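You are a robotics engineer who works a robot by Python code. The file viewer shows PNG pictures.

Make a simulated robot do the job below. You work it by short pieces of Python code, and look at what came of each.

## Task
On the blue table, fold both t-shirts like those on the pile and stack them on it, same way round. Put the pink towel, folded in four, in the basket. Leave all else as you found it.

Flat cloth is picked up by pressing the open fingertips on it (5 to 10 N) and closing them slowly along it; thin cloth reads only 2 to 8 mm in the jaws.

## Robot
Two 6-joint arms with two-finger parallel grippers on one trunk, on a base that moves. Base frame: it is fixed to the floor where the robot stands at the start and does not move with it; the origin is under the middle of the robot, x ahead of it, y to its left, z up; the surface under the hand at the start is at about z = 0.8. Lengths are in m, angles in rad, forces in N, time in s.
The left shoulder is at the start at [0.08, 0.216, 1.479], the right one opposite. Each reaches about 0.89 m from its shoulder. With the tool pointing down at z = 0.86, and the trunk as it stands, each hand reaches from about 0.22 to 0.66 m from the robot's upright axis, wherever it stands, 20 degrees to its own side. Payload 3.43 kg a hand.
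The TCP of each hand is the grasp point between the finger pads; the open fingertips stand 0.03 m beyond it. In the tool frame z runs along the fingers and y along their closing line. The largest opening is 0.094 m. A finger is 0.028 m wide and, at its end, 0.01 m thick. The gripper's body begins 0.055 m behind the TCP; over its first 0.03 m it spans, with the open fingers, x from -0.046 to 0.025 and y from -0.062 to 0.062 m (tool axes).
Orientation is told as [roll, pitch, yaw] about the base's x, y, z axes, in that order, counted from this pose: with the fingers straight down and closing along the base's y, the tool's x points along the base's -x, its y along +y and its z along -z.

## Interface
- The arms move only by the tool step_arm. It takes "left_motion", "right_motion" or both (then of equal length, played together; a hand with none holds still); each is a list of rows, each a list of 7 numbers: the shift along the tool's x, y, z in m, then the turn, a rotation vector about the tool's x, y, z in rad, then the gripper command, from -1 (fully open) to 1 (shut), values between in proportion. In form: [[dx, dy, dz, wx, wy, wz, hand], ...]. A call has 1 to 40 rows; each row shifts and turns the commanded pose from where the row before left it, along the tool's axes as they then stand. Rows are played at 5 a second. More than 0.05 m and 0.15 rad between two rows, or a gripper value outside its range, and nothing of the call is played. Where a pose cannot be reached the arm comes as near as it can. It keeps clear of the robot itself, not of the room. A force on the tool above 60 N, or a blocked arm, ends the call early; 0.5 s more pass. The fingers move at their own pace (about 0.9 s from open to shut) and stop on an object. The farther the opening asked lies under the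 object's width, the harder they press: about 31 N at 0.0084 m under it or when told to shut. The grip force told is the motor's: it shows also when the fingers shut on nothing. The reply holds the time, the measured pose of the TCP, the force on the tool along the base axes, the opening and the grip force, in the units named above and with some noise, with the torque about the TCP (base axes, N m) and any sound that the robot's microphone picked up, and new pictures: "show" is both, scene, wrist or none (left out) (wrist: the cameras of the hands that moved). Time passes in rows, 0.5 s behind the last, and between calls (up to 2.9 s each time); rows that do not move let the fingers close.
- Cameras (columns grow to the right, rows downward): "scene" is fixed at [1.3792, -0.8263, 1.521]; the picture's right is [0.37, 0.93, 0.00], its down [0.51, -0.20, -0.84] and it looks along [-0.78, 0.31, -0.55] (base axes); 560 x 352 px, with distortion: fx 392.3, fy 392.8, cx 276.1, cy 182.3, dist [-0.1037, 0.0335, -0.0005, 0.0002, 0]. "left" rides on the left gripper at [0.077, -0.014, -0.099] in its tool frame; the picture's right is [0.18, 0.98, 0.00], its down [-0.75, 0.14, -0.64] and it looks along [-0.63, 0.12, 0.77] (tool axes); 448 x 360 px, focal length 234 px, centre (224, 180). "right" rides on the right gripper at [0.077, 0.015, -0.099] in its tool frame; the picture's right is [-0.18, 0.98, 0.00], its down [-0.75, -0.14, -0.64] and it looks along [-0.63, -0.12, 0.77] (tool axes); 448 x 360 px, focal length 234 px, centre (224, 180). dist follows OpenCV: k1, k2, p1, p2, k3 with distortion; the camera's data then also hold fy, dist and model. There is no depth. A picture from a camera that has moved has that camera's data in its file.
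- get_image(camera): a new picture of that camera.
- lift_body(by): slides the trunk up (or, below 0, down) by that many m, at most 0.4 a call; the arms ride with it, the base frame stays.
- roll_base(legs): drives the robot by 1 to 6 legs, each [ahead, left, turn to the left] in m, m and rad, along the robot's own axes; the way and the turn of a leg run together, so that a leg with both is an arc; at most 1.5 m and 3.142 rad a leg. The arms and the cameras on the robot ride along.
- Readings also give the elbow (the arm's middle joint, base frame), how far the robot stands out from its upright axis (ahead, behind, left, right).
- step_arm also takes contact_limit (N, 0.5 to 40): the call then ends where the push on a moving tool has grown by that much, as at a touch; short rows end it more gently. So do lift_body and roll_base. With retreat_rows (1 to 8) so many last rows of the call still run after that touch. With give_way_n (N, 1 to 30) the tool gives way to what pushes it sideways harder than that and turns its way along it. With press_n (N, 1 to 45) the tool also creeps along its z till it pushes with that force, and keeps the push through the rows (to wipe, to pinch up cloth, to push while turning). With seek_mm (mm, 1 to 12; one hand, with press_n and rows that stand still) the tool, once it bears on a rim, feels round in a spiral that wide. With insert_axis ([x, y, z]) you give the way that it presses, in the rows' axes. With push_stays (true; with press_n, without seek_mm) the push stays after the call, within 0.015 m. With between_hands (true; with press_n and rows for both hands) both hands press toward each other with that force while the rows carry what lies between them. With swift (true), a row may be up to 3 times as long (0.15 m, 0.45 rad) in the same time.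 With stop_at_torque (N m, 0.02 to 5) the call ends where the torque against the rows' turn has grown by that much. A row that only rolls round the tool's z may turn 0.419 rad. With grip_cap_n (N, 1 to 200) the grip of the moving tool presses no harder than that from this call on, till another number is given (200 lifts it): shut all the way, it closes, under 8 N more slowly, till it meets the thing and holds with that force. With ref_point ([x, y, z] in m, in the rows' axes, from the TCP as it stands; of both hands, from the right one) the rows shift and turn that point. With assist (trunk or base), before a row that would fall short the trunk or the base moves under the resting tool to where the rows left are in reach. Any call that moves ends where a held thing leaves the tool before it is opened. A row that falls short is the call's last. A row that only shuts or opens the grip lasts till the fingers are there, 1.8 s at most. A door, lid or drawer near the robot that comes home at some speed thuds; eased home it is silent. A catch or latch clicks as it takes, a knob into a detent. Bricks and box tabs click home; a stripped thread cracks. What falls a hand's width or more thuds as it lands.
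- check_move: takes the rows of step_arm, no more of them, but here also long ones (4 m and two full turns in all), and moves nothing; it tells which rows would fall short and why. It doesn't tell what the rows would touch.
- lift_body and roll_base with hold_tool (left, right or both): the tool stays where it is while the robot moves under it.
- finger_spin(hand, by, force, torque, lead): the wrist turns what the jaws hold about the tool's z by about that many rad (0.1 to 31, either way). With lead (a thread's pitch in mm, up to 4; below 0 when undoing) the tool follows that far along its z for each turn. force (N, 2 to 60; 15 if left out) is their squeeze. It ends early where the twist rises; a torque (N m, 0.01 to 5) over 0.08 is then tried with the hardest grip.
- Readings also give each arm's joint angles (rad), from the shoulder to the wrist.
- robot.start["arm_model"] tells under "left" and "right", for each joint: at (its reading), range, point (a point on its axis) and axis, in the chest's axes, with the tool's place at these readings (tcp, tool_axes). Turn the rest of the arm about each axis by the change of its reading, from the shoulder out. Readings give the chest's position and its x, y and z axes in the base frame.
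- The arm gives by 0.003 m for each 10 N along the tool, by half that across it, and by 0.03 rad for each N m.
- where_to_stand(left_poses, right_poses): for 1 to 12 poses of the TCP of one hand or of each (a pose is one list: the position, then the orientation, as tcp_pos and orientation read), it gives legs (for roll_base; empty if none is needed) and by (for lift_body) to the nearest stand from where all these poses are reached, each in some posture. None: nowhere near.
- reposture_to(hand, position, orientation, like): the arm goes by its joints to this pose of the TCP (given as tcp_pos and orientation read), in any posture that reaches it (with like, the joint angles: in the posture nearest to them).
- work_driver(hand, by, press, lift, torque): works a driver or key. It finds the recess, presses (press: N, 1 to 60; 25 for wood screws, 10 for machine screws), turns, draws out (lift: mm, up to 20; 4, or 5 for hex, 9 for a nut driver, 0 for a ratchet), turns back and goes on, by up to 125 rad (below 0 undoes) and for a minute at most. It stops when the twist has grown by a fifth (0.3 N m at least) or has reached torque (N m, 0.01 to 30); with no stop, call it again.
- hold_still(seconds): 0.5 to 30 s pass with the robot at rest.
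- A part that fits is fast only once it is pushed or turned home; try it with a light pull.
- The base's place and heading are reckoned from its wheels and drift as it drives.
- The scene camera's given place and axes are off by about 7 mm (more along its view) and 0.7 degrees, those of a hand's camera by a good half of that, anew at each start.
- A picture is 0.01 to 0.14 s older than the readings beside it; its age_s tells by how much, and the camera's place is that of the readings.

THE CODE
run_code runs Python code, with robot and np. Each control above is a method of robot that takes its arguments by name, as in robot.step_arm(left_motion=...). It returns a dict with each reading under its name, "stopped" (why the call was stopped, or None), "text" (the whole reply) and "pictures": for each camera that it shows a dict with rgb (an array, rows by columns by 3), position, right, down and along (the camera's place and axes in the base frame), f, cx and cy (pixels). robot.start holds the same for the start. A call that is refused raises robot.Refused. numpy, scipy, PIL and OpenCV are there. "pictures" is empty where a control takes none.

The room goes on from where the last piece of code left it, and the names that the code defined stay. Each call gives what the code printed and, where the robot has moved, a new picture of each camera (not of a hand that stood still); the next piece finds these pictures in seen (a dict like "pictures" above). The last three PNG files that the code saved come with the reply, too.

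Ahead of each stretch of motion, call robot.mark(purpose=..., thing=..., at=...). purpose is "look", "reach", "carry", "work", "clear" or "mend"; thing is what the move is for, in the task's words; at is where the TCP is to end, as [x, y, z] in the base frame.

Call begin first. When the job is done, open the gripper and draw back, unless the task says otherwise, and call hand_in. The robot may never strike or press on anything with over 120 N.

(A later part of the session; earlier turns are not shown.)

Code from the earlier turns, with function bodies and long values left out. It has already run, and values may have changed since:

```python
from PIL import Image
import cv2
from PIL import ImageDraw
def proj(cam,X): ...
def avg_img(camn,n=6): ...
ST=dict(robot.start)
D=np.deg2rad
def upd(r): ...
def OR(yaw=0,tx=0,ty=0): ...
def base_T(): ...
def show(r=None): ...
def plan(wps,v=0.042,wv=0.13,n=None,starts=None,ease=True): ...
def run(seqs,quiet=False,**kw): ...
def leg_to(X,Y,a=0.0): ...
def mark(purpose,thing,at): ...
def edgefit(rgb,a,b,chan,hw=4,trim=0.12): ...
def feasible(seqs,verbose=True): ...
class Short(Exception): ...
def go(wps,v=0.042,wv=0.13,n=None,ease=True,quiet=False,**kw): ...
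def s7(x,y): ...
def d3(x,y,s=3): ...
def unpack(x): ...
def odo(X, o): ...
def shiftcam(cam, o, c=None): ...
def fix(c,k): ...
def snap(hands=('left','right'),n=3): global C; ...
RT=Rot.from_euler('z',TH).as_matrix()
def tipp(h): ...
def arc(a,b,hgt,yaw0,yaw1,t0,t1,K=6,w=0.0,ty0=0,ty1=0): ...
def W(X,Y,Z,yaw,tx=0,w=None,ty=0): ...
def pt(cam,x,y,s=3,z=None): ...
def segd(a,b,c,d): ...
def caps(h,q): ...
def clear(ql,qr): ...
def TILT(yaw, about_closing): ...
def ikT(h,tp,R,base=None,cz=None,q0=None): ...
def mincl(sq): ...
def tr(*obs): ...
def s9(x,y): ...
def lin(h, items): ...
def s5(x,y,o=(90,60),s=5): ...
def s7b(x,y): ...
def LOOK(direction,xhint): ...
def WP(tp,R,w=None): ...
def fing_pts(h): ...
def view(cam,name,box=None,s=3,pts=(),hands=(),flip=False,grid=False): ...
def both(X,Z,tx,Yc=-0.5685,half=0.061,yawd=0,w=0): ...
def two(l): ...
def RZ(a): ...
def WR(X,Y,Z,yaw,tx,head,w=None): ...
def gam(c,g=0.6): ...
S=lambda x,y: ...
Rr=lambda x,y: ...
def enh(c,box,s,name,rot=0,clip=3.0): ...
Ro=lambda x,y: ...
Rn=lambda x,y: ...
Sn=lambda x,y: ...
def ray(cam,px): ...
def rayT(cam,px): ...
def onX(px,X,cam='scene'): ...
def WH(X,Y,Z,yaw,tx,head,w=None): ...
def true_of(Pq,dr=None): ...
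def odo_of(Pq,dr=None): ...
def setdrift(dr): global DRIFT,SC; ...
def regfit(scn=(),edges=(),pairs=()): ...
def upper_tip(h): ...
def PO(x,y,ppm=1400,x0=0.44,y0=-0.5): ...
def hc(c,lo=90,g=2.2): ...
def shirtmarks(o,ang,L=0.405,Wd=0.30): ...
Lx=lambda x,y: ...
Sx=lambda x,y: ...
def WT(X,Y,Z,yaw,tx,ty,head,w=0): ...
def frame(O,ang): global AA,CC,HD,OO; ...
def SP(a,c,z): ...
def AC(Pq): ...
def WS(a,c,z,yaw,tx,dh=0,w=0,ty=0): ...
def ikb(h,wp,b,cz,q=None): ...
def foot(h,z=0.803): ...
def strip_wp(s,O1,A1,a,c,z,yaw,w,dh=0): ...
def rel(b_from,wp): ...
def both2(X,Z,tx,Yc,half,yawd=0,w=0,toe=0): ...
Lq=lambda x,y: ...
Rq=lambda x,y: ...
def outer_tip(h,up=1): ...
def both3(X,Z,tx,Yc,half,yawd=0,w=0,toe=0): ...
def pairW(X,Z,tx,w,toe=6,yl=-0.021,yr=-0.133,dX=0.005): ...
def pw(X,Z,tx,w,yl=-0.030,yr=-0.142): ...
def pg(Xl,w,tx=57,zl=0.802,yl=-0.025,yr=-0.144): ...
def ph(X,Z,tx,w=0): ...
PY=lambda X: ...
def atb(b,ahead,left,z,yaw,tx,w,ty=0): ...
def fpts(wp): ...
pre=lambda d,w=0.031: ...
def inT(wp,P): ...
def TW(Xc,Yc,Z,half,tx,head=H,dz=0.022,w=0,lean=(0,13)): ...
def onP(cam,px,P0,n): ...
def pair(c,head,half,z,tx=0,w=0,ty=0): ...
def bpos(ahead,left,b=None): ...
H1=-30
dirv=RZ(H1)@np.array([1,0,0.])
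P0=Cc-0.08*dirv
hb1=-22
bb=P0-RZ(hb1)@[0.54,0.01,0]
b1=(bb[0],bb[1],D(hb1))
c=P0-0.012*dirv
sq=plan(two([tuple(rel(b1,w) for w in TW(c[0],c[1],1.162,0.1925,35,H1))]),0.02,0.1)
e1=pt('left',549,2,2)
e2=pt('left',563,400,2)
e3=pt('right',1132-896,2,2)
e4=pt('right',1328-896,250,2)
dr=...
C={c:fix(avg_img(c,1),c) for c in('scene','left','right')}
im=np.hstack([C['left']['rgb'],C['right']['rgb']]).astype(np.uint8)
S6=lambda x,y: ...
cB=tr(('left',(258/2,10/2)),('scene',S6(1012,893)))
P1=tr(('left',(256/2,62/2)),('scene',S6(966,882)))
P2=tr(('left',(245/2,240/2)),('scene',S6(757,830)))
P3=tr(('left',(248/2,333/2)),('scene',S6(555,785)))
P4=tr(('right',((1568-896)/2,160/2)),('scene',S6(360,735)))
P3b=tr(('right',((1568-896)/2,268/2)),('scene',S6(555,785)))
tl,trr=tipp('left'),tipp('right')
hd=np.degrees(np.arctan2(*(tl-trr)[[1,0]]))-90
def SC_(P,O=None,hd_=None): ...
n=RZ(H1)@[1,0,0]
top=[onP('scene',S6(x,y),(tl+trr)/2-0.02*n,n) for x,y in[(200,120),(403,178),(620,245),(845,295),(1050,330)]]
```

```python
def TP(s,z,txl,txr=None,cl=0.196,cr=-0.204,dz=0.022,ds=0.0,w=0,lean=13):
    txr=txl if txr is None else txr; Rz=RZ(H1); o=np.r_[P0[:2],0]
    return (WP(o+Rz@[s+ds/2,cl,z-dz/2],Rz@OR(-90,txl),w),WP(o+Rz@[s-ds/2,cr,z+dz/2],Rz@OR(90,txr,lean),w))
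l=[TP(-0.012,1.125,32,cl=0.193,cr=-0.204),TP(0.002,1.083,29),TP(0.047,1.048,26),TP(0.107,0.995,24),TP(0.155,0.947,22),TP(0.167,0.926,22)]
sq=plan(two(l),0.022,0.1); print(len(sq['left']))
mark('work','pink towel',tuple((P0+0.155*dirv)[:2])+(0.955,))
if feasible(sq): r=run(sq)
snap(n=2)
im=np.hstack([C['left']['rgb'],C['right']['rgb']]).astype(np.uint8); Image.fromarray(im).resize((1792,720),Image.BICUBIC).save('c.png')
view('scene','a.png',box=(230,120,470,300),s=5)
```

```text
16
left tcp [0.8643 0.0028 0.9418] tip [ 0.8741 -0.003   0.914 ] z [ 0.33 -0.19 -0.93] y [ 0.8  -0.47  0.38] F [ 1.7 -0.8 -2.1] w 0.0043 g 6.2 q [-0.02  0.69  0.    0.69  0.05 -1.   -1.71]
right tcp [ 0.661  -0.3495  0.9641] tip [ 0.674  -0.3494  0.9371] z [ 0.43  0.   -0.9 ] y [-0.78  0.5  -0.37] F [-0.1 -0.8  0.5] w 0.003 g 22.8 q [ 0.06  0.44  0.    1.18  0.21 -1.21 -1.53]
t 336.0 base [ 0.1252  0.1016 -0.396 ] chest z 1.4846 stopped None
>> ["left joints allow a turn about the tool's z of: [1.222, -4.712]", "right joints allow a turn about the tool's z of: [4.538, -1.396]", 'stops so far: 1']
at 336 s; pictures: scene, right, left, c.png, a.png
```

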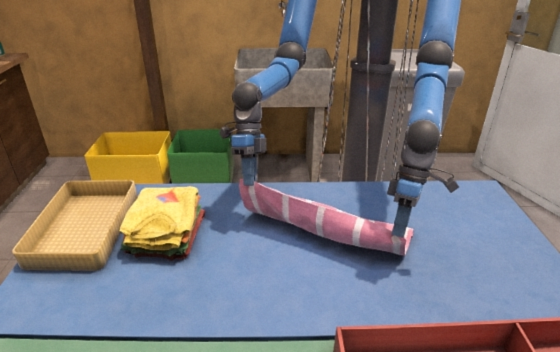

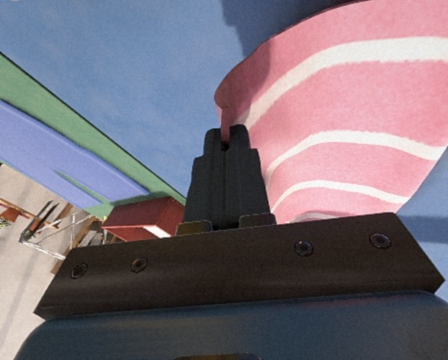

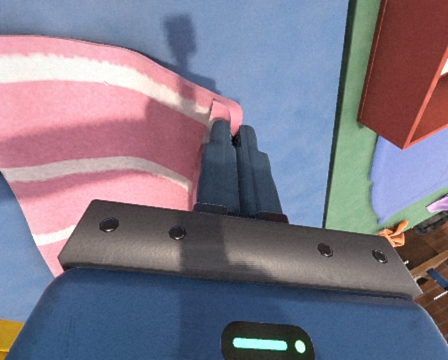

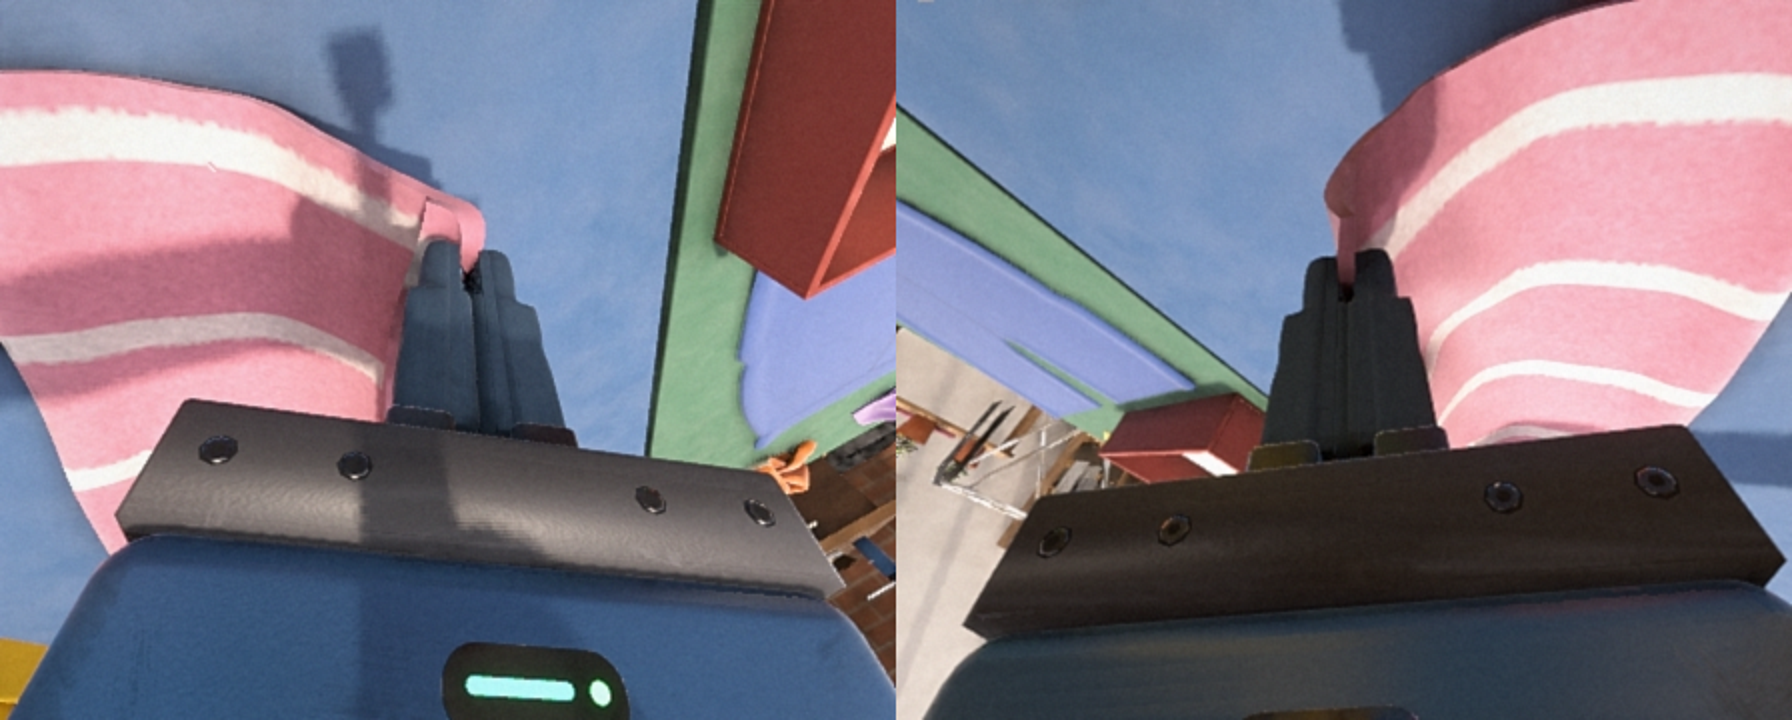

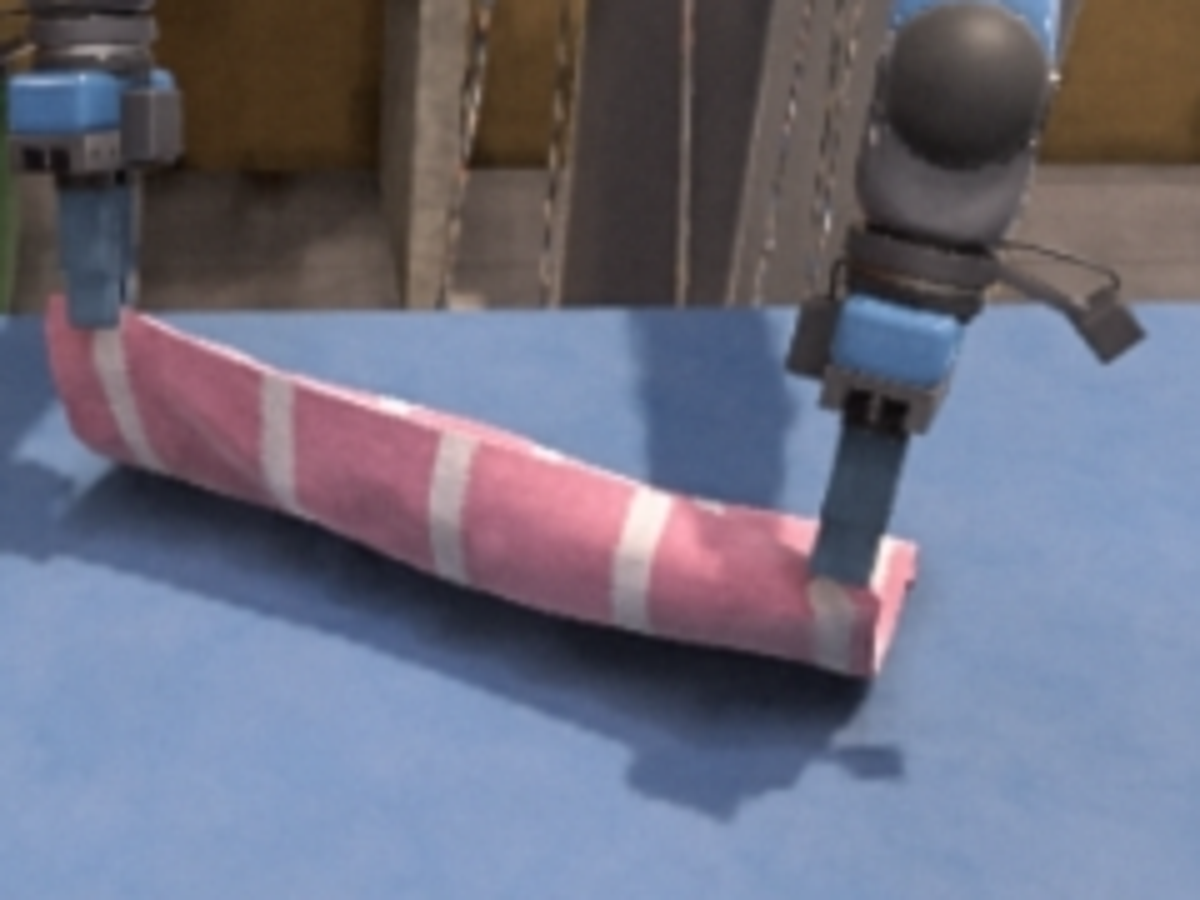

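```python
def orthoS(cam,name=None,sr=(-0.08,0.24),cr=(-0.30,0.30),z=0.804,ppm=2500,grid=0.02,O=None,hd=None,marks=()):
    O=P0 if O is None else O; hd=H1 if hd is None else hd
    cam=C[cam] if isinstance(cam,str) else cam
    ss=np.arange(sr[0],sr[1],1/ppm); cs=np.arange(cr[0],cr[1],1/ppm); Cq,Sq=np.meshgrid(cs,ss)
    P=np.stack([Sq.ravel(),Cq.ravel(),np.full(Sq.size,z)],-1)@RZ(hd).T+np.r_[O[:2],0]
    Pb=P@RT.T; uv=proj(cam,Pb).astype(np.float32)
    back=(Pb-np.asarray(cam['position']))@np.asarray(cam['along'])<0.01; uv[back]=-10
    uv=uv.reshape(Sq.shape+(2,))
    I=Image.fromarray(cv2.remap(np.asarray(cam['rgb']).astype(np.uint8),uv[...,0]-0.5,uv[...,1]-0.5,cv2.INTER_CUBIC)); d=ImageDraw.Draw(I,'RGBA')
    for x in np.arange(np.ceil(sr[0]/grid-1e-6)*grid,sr[1],grid):
        r=(x-sr[0])*ppm; d.line([(0,r),(I.width,r)],fill=(255,255,255,60)); d.text((2,r+1),'%.2f'%x,fill=(255,255,0,255))
    for y in np.arange(np.ceil(cr[0]/grid-1e-6)*grid,cr[1],grid):
        c=(y-cr[0])*ppm; d.line([(c,0),(c,I.height)],fill=(255,255,255,60)); d.text((c+2,12),'%.2f'%y,fill=(255,255,0,255))
    for m in marks:
        m=SC_(np.r_[m[:2],0],O,hd); c=(m[1]-cr[0])*ppm; r=(m[0]-sr[0])*ppm; d.ellipse([c-3,r-3,c+3,r+3],outline=(255,0,0,255),width=2)
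    if name: I.save(name)
    return np.array(I)
orthoS('scene','a.png',sr=(-0.06,0.2)); orthoS('left','b.png',sr=(-0.06,0.2)); orthoS('right','c.png',sr=(-0.06,0.2))
```

```text
at 336 s; pictures: a.png, b.png, c.png
```

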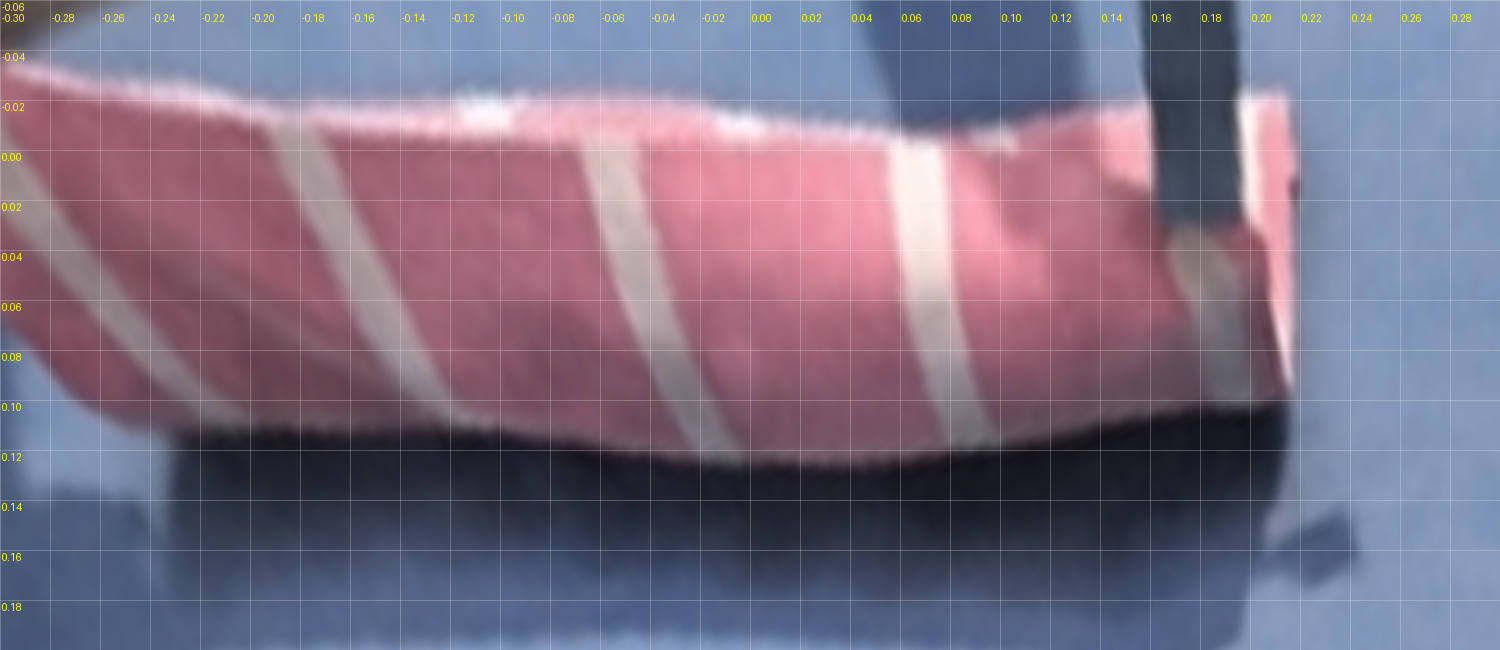

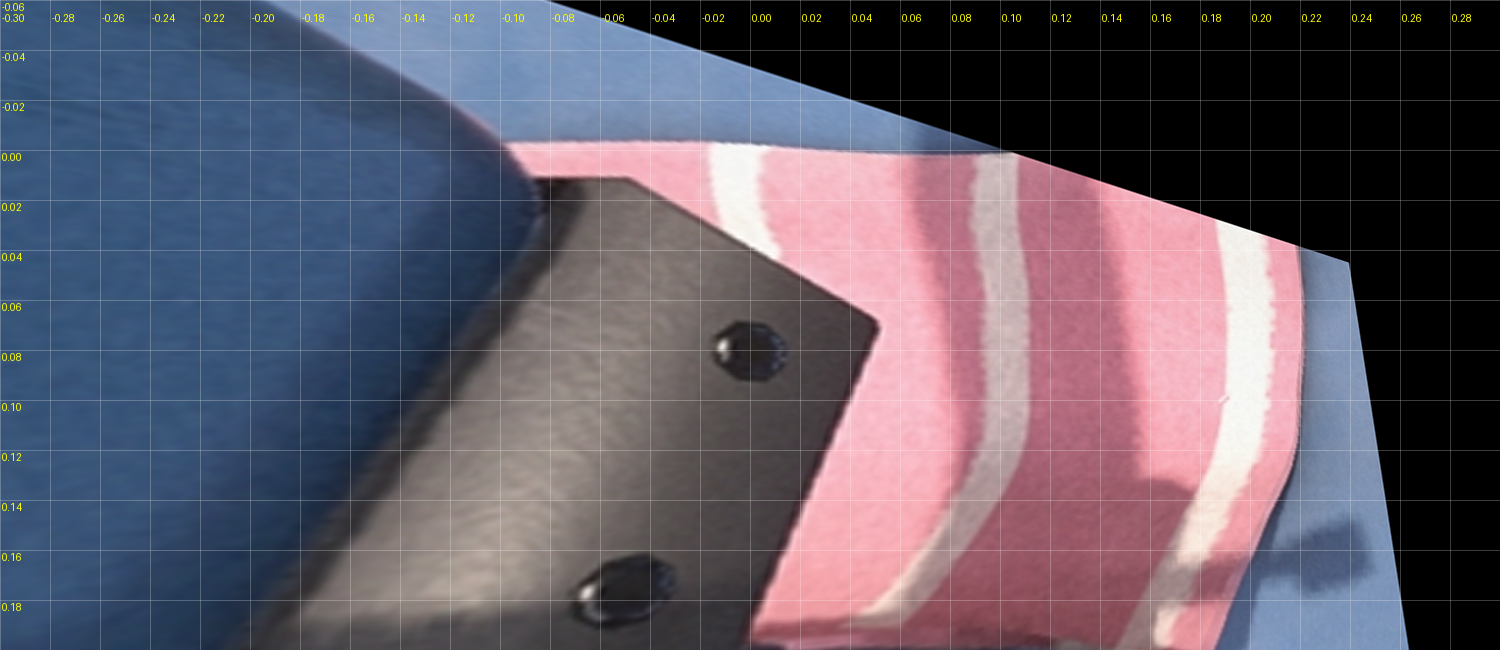

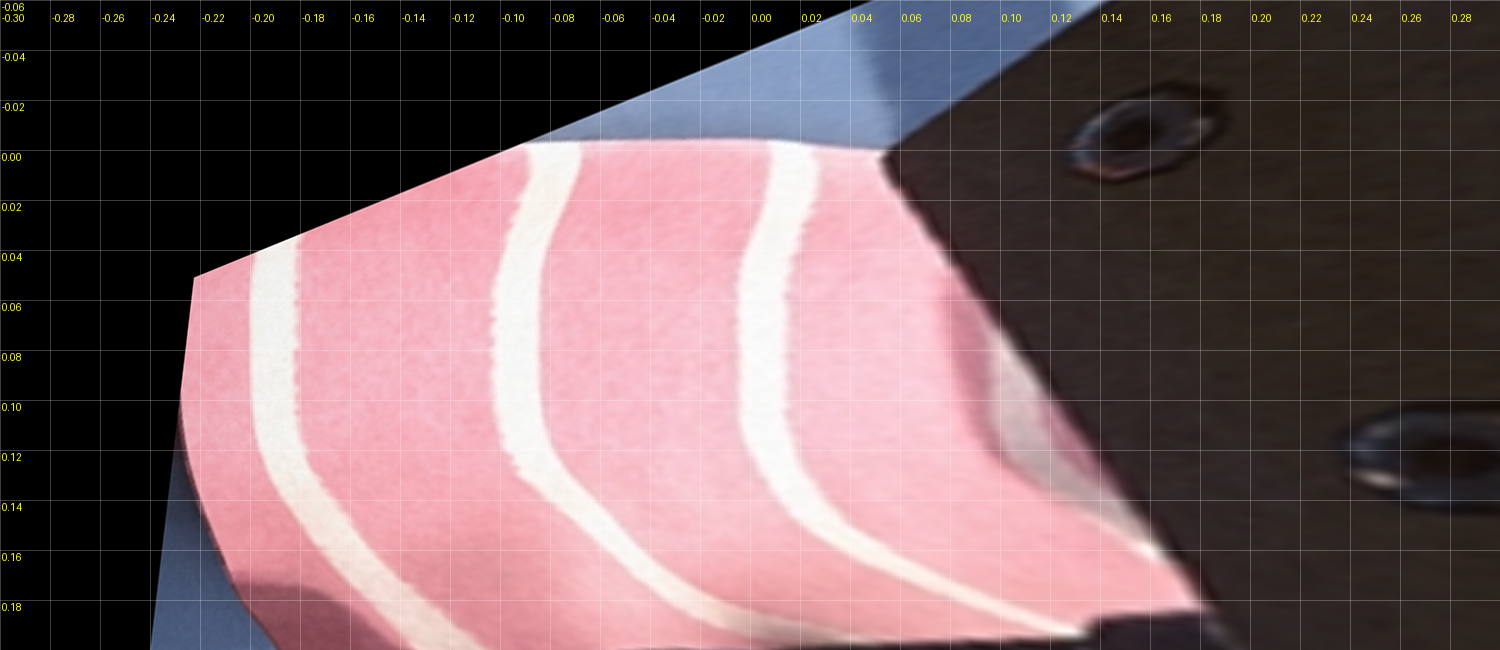

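```python
snap(hands=(),n=10)
view('scene','a.png',box=(380,210,430,265),s=18)
print(tr(('left',(78/2,482/2)),('right',((1700-896)/2,410/2))))
```

```text
Traceback (most recent call last):
  File "code171", line 3, in <module>
    print(tr(('left',(78/2,482/2)),('right',((1700-896)/2,410/2))))
          ~~^^^^^^^^^^^^^^^^^^^^^^^^^^^^^^^^^^^^^^^^^^^^^^^^^^^^^^
  File "code27", line 3, in tr
    X,e=tri([(C[c] if isinstance(c,str) else c,px) for c,px in obs]); return B2T(X).round(4),np.round(e,4)
              ~^^^
KeyError: 'left'
at 336 s; pictures: a.png
```

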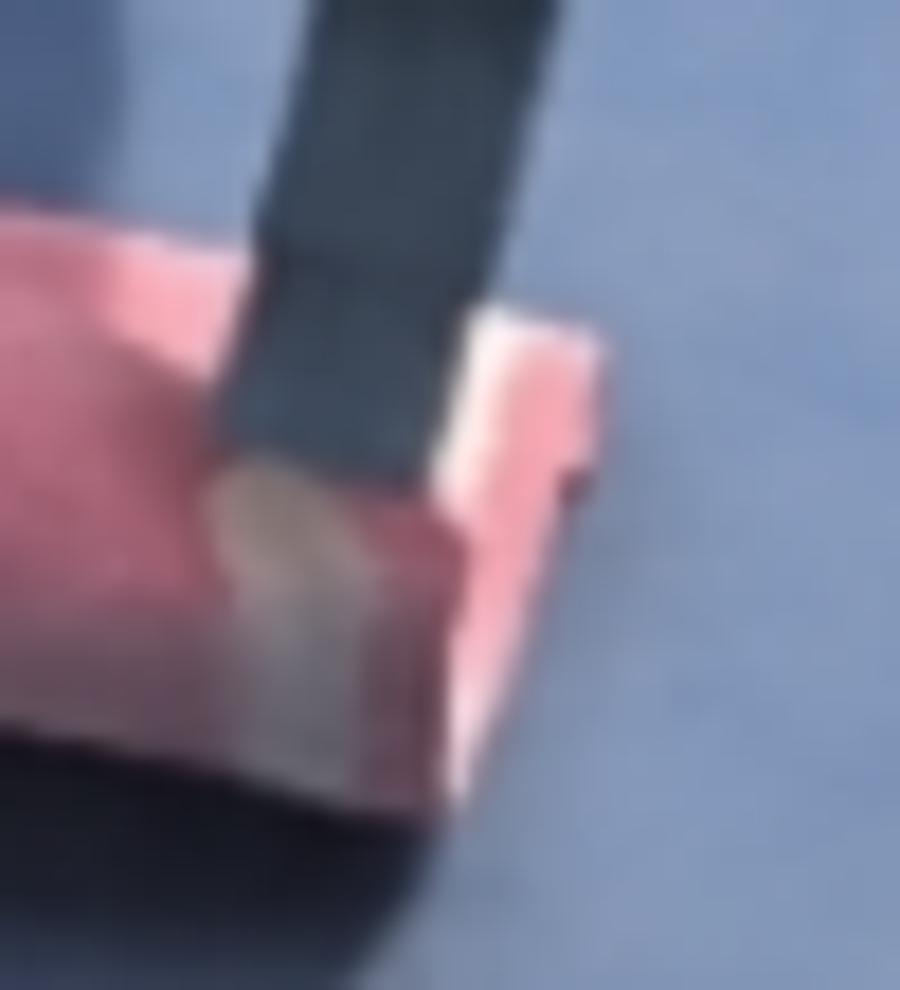

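```python
l=[TP(0.175,0.985,27,cl=0.198,cr=-0.202),TP(0.172,1.034,31,cl=0.198,cr=-0.202)]
sq=plan(two(l),0.022,0.1); print(len(sq['left']))
mark('mend','pink towel',tuple((P0+0.157*dirv)[:2])+(1.06,))
if feasible(sq): r=run(sq)
snap(n=2)
im=np.hstack([C['left']['rgb'],C['right']['rgb']]).astype(np.uint8); Image.fromarray(im).resize((1792,720),Image.BICUBIC).save('c.png')
view('scene','a.png',box=(220,100,460,280),s=5)
Image.fromarray(np.vstack([orthoS('left',sr=(-0.04,0.16)),orthoS('right',sr=(-0.04,0.16))])).save('b.png')
```

```text
7
left tcp [0.8663 0.0031 1.0489] tip [ 0.8794 -0.0045  1.023 ] z [ 0.44 -0.25 -0.86] y [ 0.75 -0.43  0.51] F [ 1.4 -1.5 -3. ] w 0.004 g 5.9 q [-0.01  0.55  0.    1.24  0.06 -1.26 -1.69]
right tcp [ 0.6631 -0.3483  1.0702] tip [ 0.6794 -0.3504  1.0452] z [ 0.55 -0.07 -0.83] y [-0.72  0.48 -0.51] F [-0.7  0.1 -0.6] w 0.003 g 22.4 q [ 0.04  0.39  0.    1.55  0.18 -1.38 -1.47]
t 338.0 base [ 0.1252  0.1016 -0.396 ] chest z 1.4846 stopped None
>> ["left joints allow a turn about the tool's z of: [1.222, -4.538]", "right joints allow a turn about the tool's z of: [4.363, -1.396]", 'stops so far: 1']
at 339 s; pictures: scene, right, left, c.png, a.png, b.png
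```

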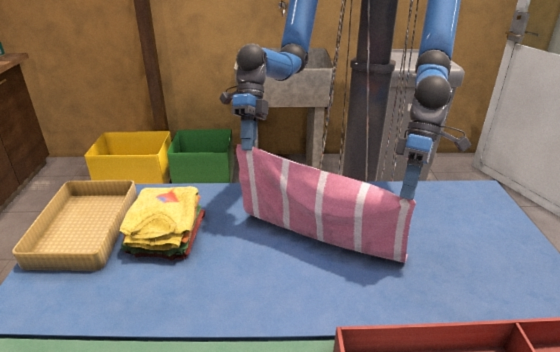

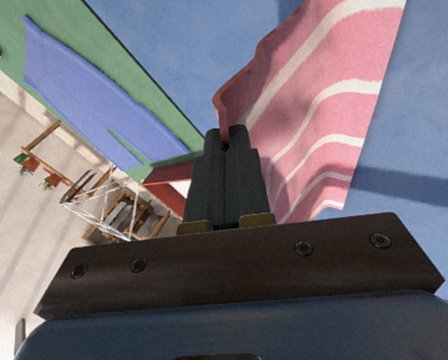

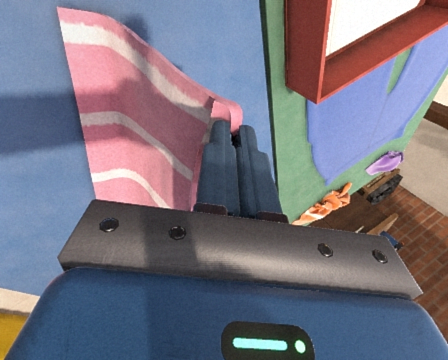

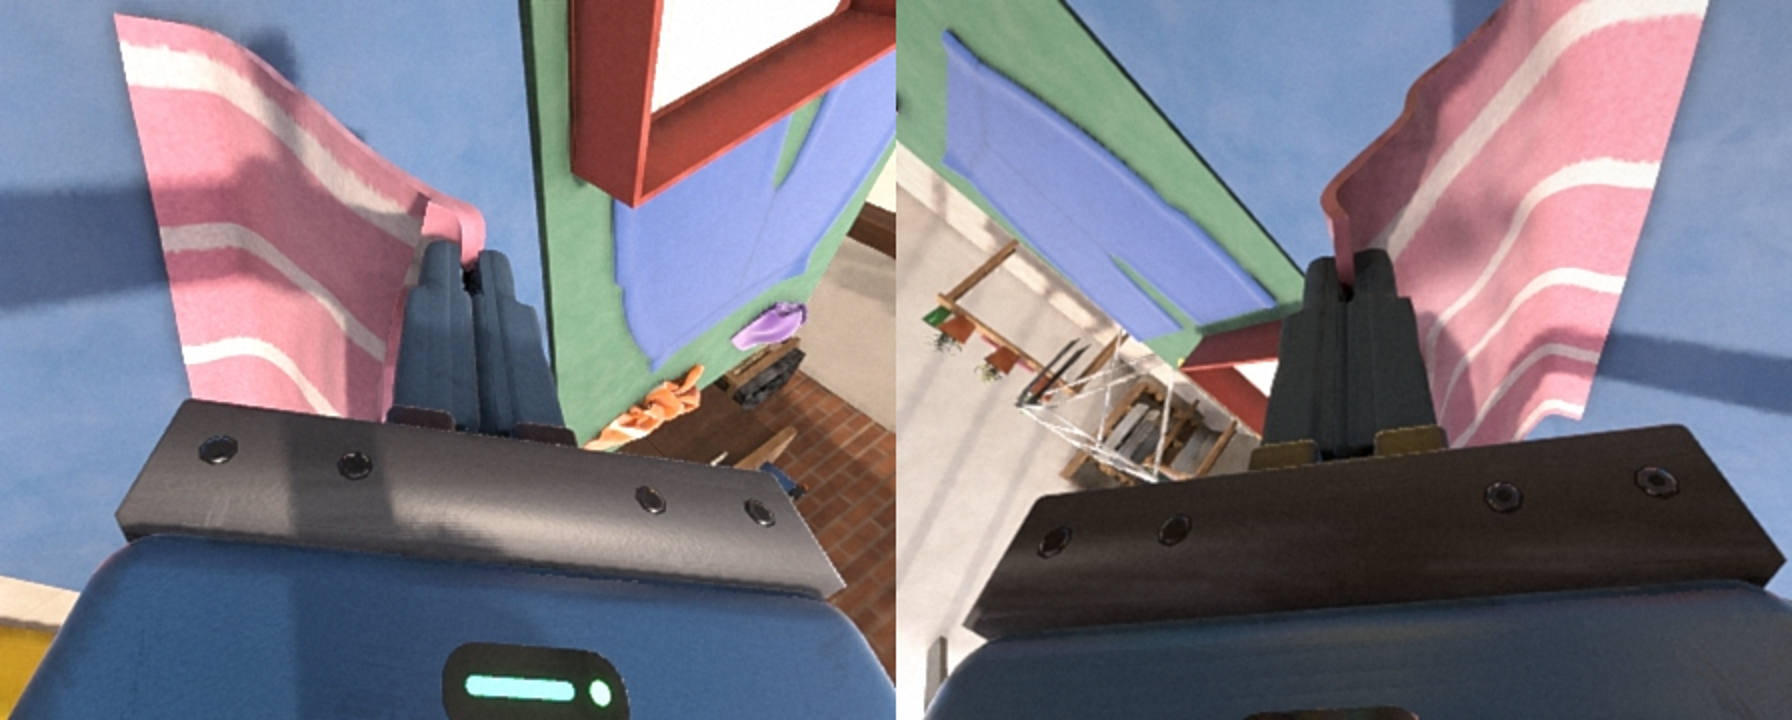

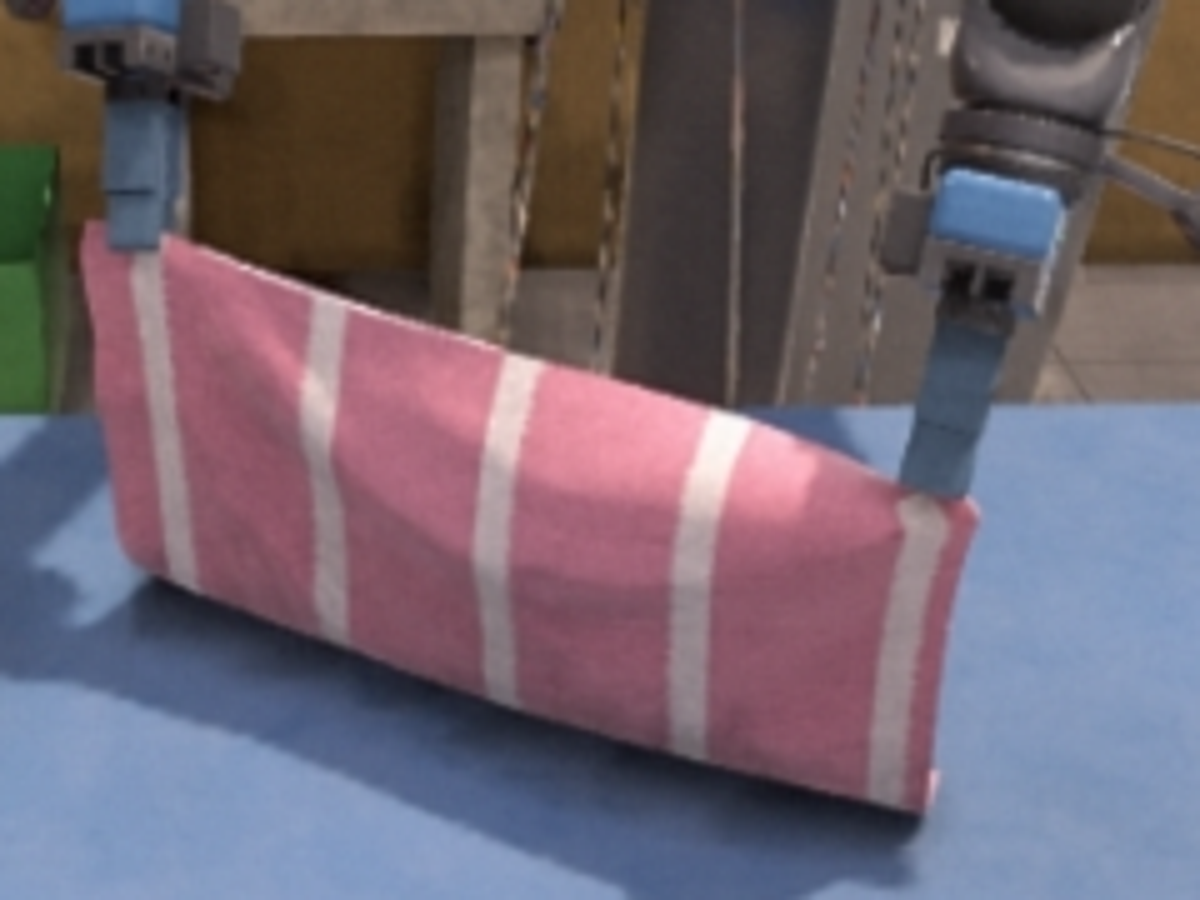

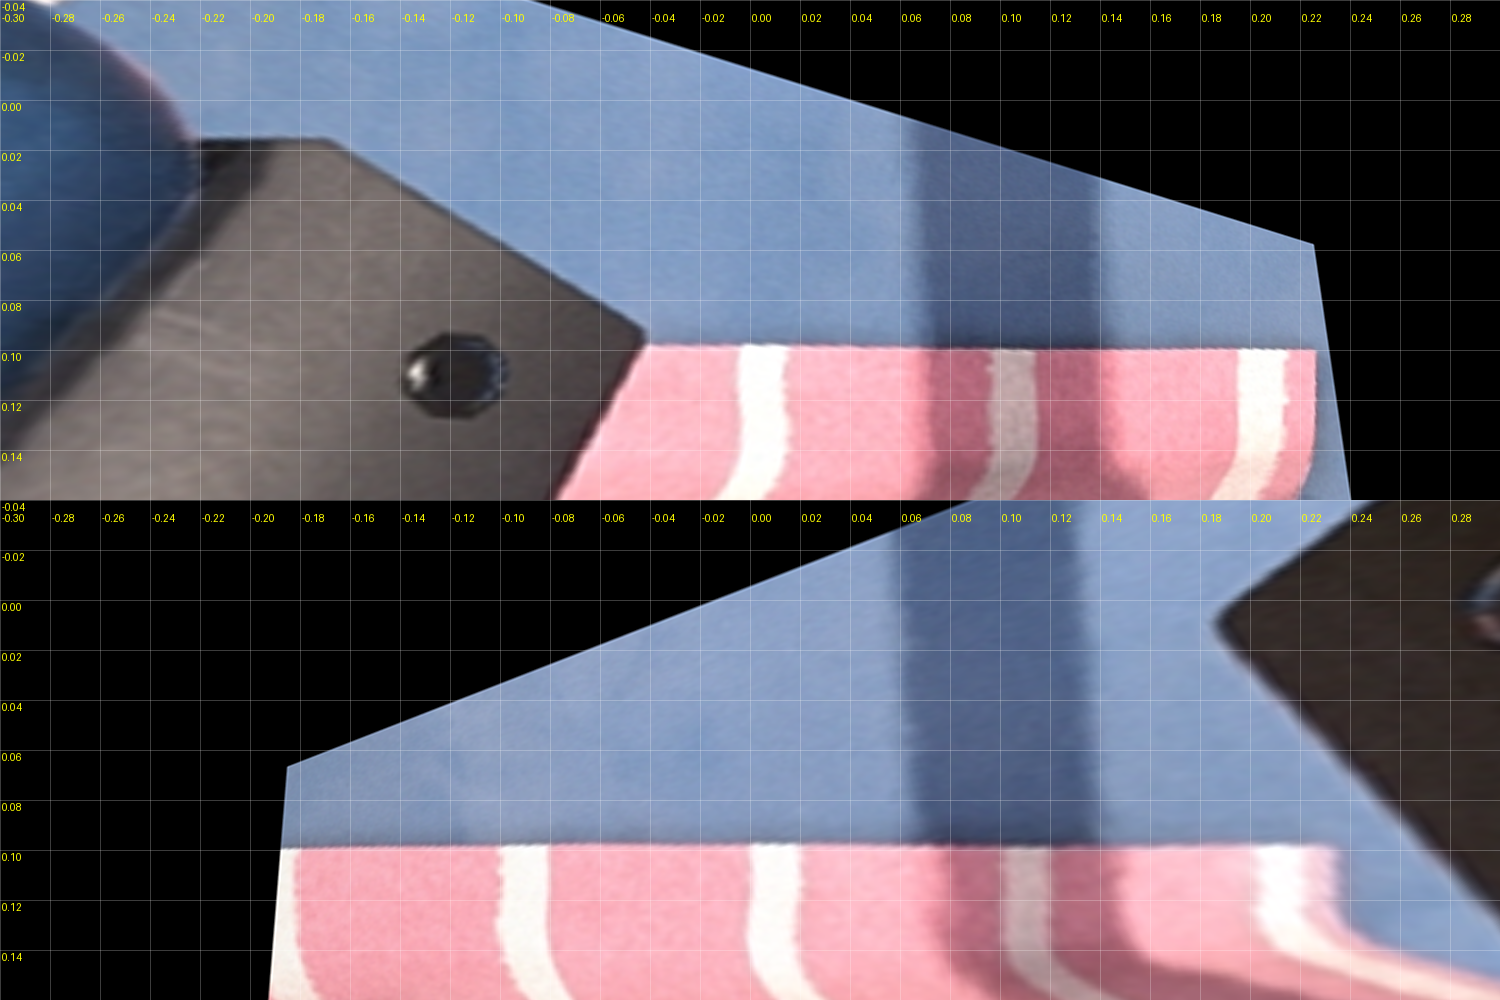

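```python
HS=0.099
def TQ(sl,zl,txl,sr,zr,txr,cl=0.203,cr=-0.196,wl=0,wr=0,lean=13):
    Rz=RZ(H1); o=np.r_[P0[:2],0]
    return (WP(o+Rz@[sl,cl,zl],Rz@OR(-90,txl),wl),WP(o+Rz@[sr,cr,zr],Rz@OR(90,txr,lean),wr))
def foldpath():
    return [TQ(0.205,0.985,26,0.205,1.007,29,0.201,-0.198),TQ(0.245,0.935,22,0.247,0.957,27),TQ(0.25,0.908,18,0.25,0.932,27),
   TQ(0.205,0.897,12,0.20,0.917,32),TQ(0.155,0.862,6,0.143,0.877,40),TQ(0.131,0.835,2,0.121,0.845,46)]
fin=TQ(0.124,0.81,0,0.114,0.82,50)
for b2 in [(0.215,0.02),(0.22,0.04),(0.235,0.0)]:
    b2=b2+(base_T()[2],); es=[]; q={h:np.array(ST[h+'_joint angles']) for h in('left','right')}; q3=[]
    for wl,wr in [TP(0.172,1.034,31,cl=0.198,cr=-0.202)]+foldpath()+[fin]:
        q['left'],e1=ikb('left',wl,b2,1.4845,q['left']); q['right'],e2=ikb('right',wr,b2,1.4845,q['right']); es.append(max(e1,e2)); q3.append(q['left'][3])
    print(b2,np.round(es,3),np.round(q3,2))
print(odo_of([0.52,0.32,0]))
```

```text
(0.215, 0.02, np.float64(-0.3959808570811908)) [0. 0. 0. 0. 0. 0. 0. 0.] [1.74 1.47 1.06 0.83 0.96 0.98 0.89 0.72]
(0.22, 0.04, np.float64(-0.3959808570811908)) [0. 0. 0. 0. 0. 0. 0. 0.] [1.73 1.46 1.05 0.81 0.94 0.96 0.88 0.7 ]
(0.235, 0.0, np.float64(-0.3959808570811908)) [0. 0. 0. 0. 0. 0. 0. 0.] [1.83 1.57 1.21 1.01 1.12 1.12 1.05 0.91]
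[0.52507521 0.3049233  0.        ]
at 339 s; pictures: none, as the robot has not moved
```

```python
mark('work','pink towel',tuple((P0+0.115*dirv)[:2])+(0.865,))
r=upd(robot.roll_base(legs=[leg_to(0.217,0.02,base_T()[2])],hold_tool='both')); show(r)
if not r['stopped']:
    sq=plan(two(foldpath()),0.02,0.1); print(len(sq['left']))
    if feasible(sq): r=run(sq)
snap(n=2)
im=np.hstack([C['left']['rgb'],C['right']['rgb']]).astype(np.uint8); Image.fromarray(im).resize((1792,720),Image.BICUBIC).save('c.png')
view('scene','a.png',box=(220,130,460,310),s=5,hands=('left','right'))
Image.fromarray(np.vstack([orthoS('left',sr=(0.04,0.28)),orthoS('right',sr=(0.04,0.28))])).save('b.png')
```

```text
left tcp [0.8684 0.0014 1.0486] tip [ 0.8815 -0.0062  1.0227] z [ 0.44 -0.25 -0.86] y [ 0.75 -0.43  0.51] F [ 1.5 -2.2 -3. ] w 0.004 g 6.1 q [ 0.08  0.22  0.    1.74  0.1  -1.44 -1.76]
right tcp [ 0.6656 -0.3502  1.0689] tip [ 0.6819 -0.3522  1.0438] z [ 0.55 -0.07 -0.84] y [-0.72  0.48 -0.51] F [ 0.3 -0.1  0.2] w 0.003 g 22.5 q [-0.05  0.08  0.    1.97  0.12 -1.48 -1.37]
t 342.0 base [ 0.2204  0.0191 -0.39  ] chest z 1.4845 stopped None
>> ['stops so far: 1']
18
left tcp [0.8446 0.0213 0.8653] tip [0.8456 0.0207 0.8353] z [ 0.03 -0.02 -1.  ] y [ 0.87 -0.5   0.04] F [ 1.1 -1.6 -1.8] w 0.004 g 5.6 q [ 0.06  0.44  0.    0.92  0.01 -1.33 -1.76]
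right tcp [ 0.6157 -0.3144  0.8661] tip [ 0.6373 -0.3197  0.846 ] z [ 0.72 -0.18 -0.67] y [-0.56  0.42 -0.71] F [-0.1 -0.6 -0.3] w 0.0026 g 22.6 q [-0.15 -0.18  0.    1.5   0.   -0.47 -1.3 ]
t 347.0 base [ 0.2202  0.0192 -0.39  ] chest z 1.4845 stopped None
>> ["left joints allow a turn about the tool's z of: [1.222, -4.712]", "right joints allow a turn about the tool's z of: [4.189, -1.745]", 'stops so far: 1']
at 347 s; pictures: scene, right, left, c.png, a.png, b.png
```

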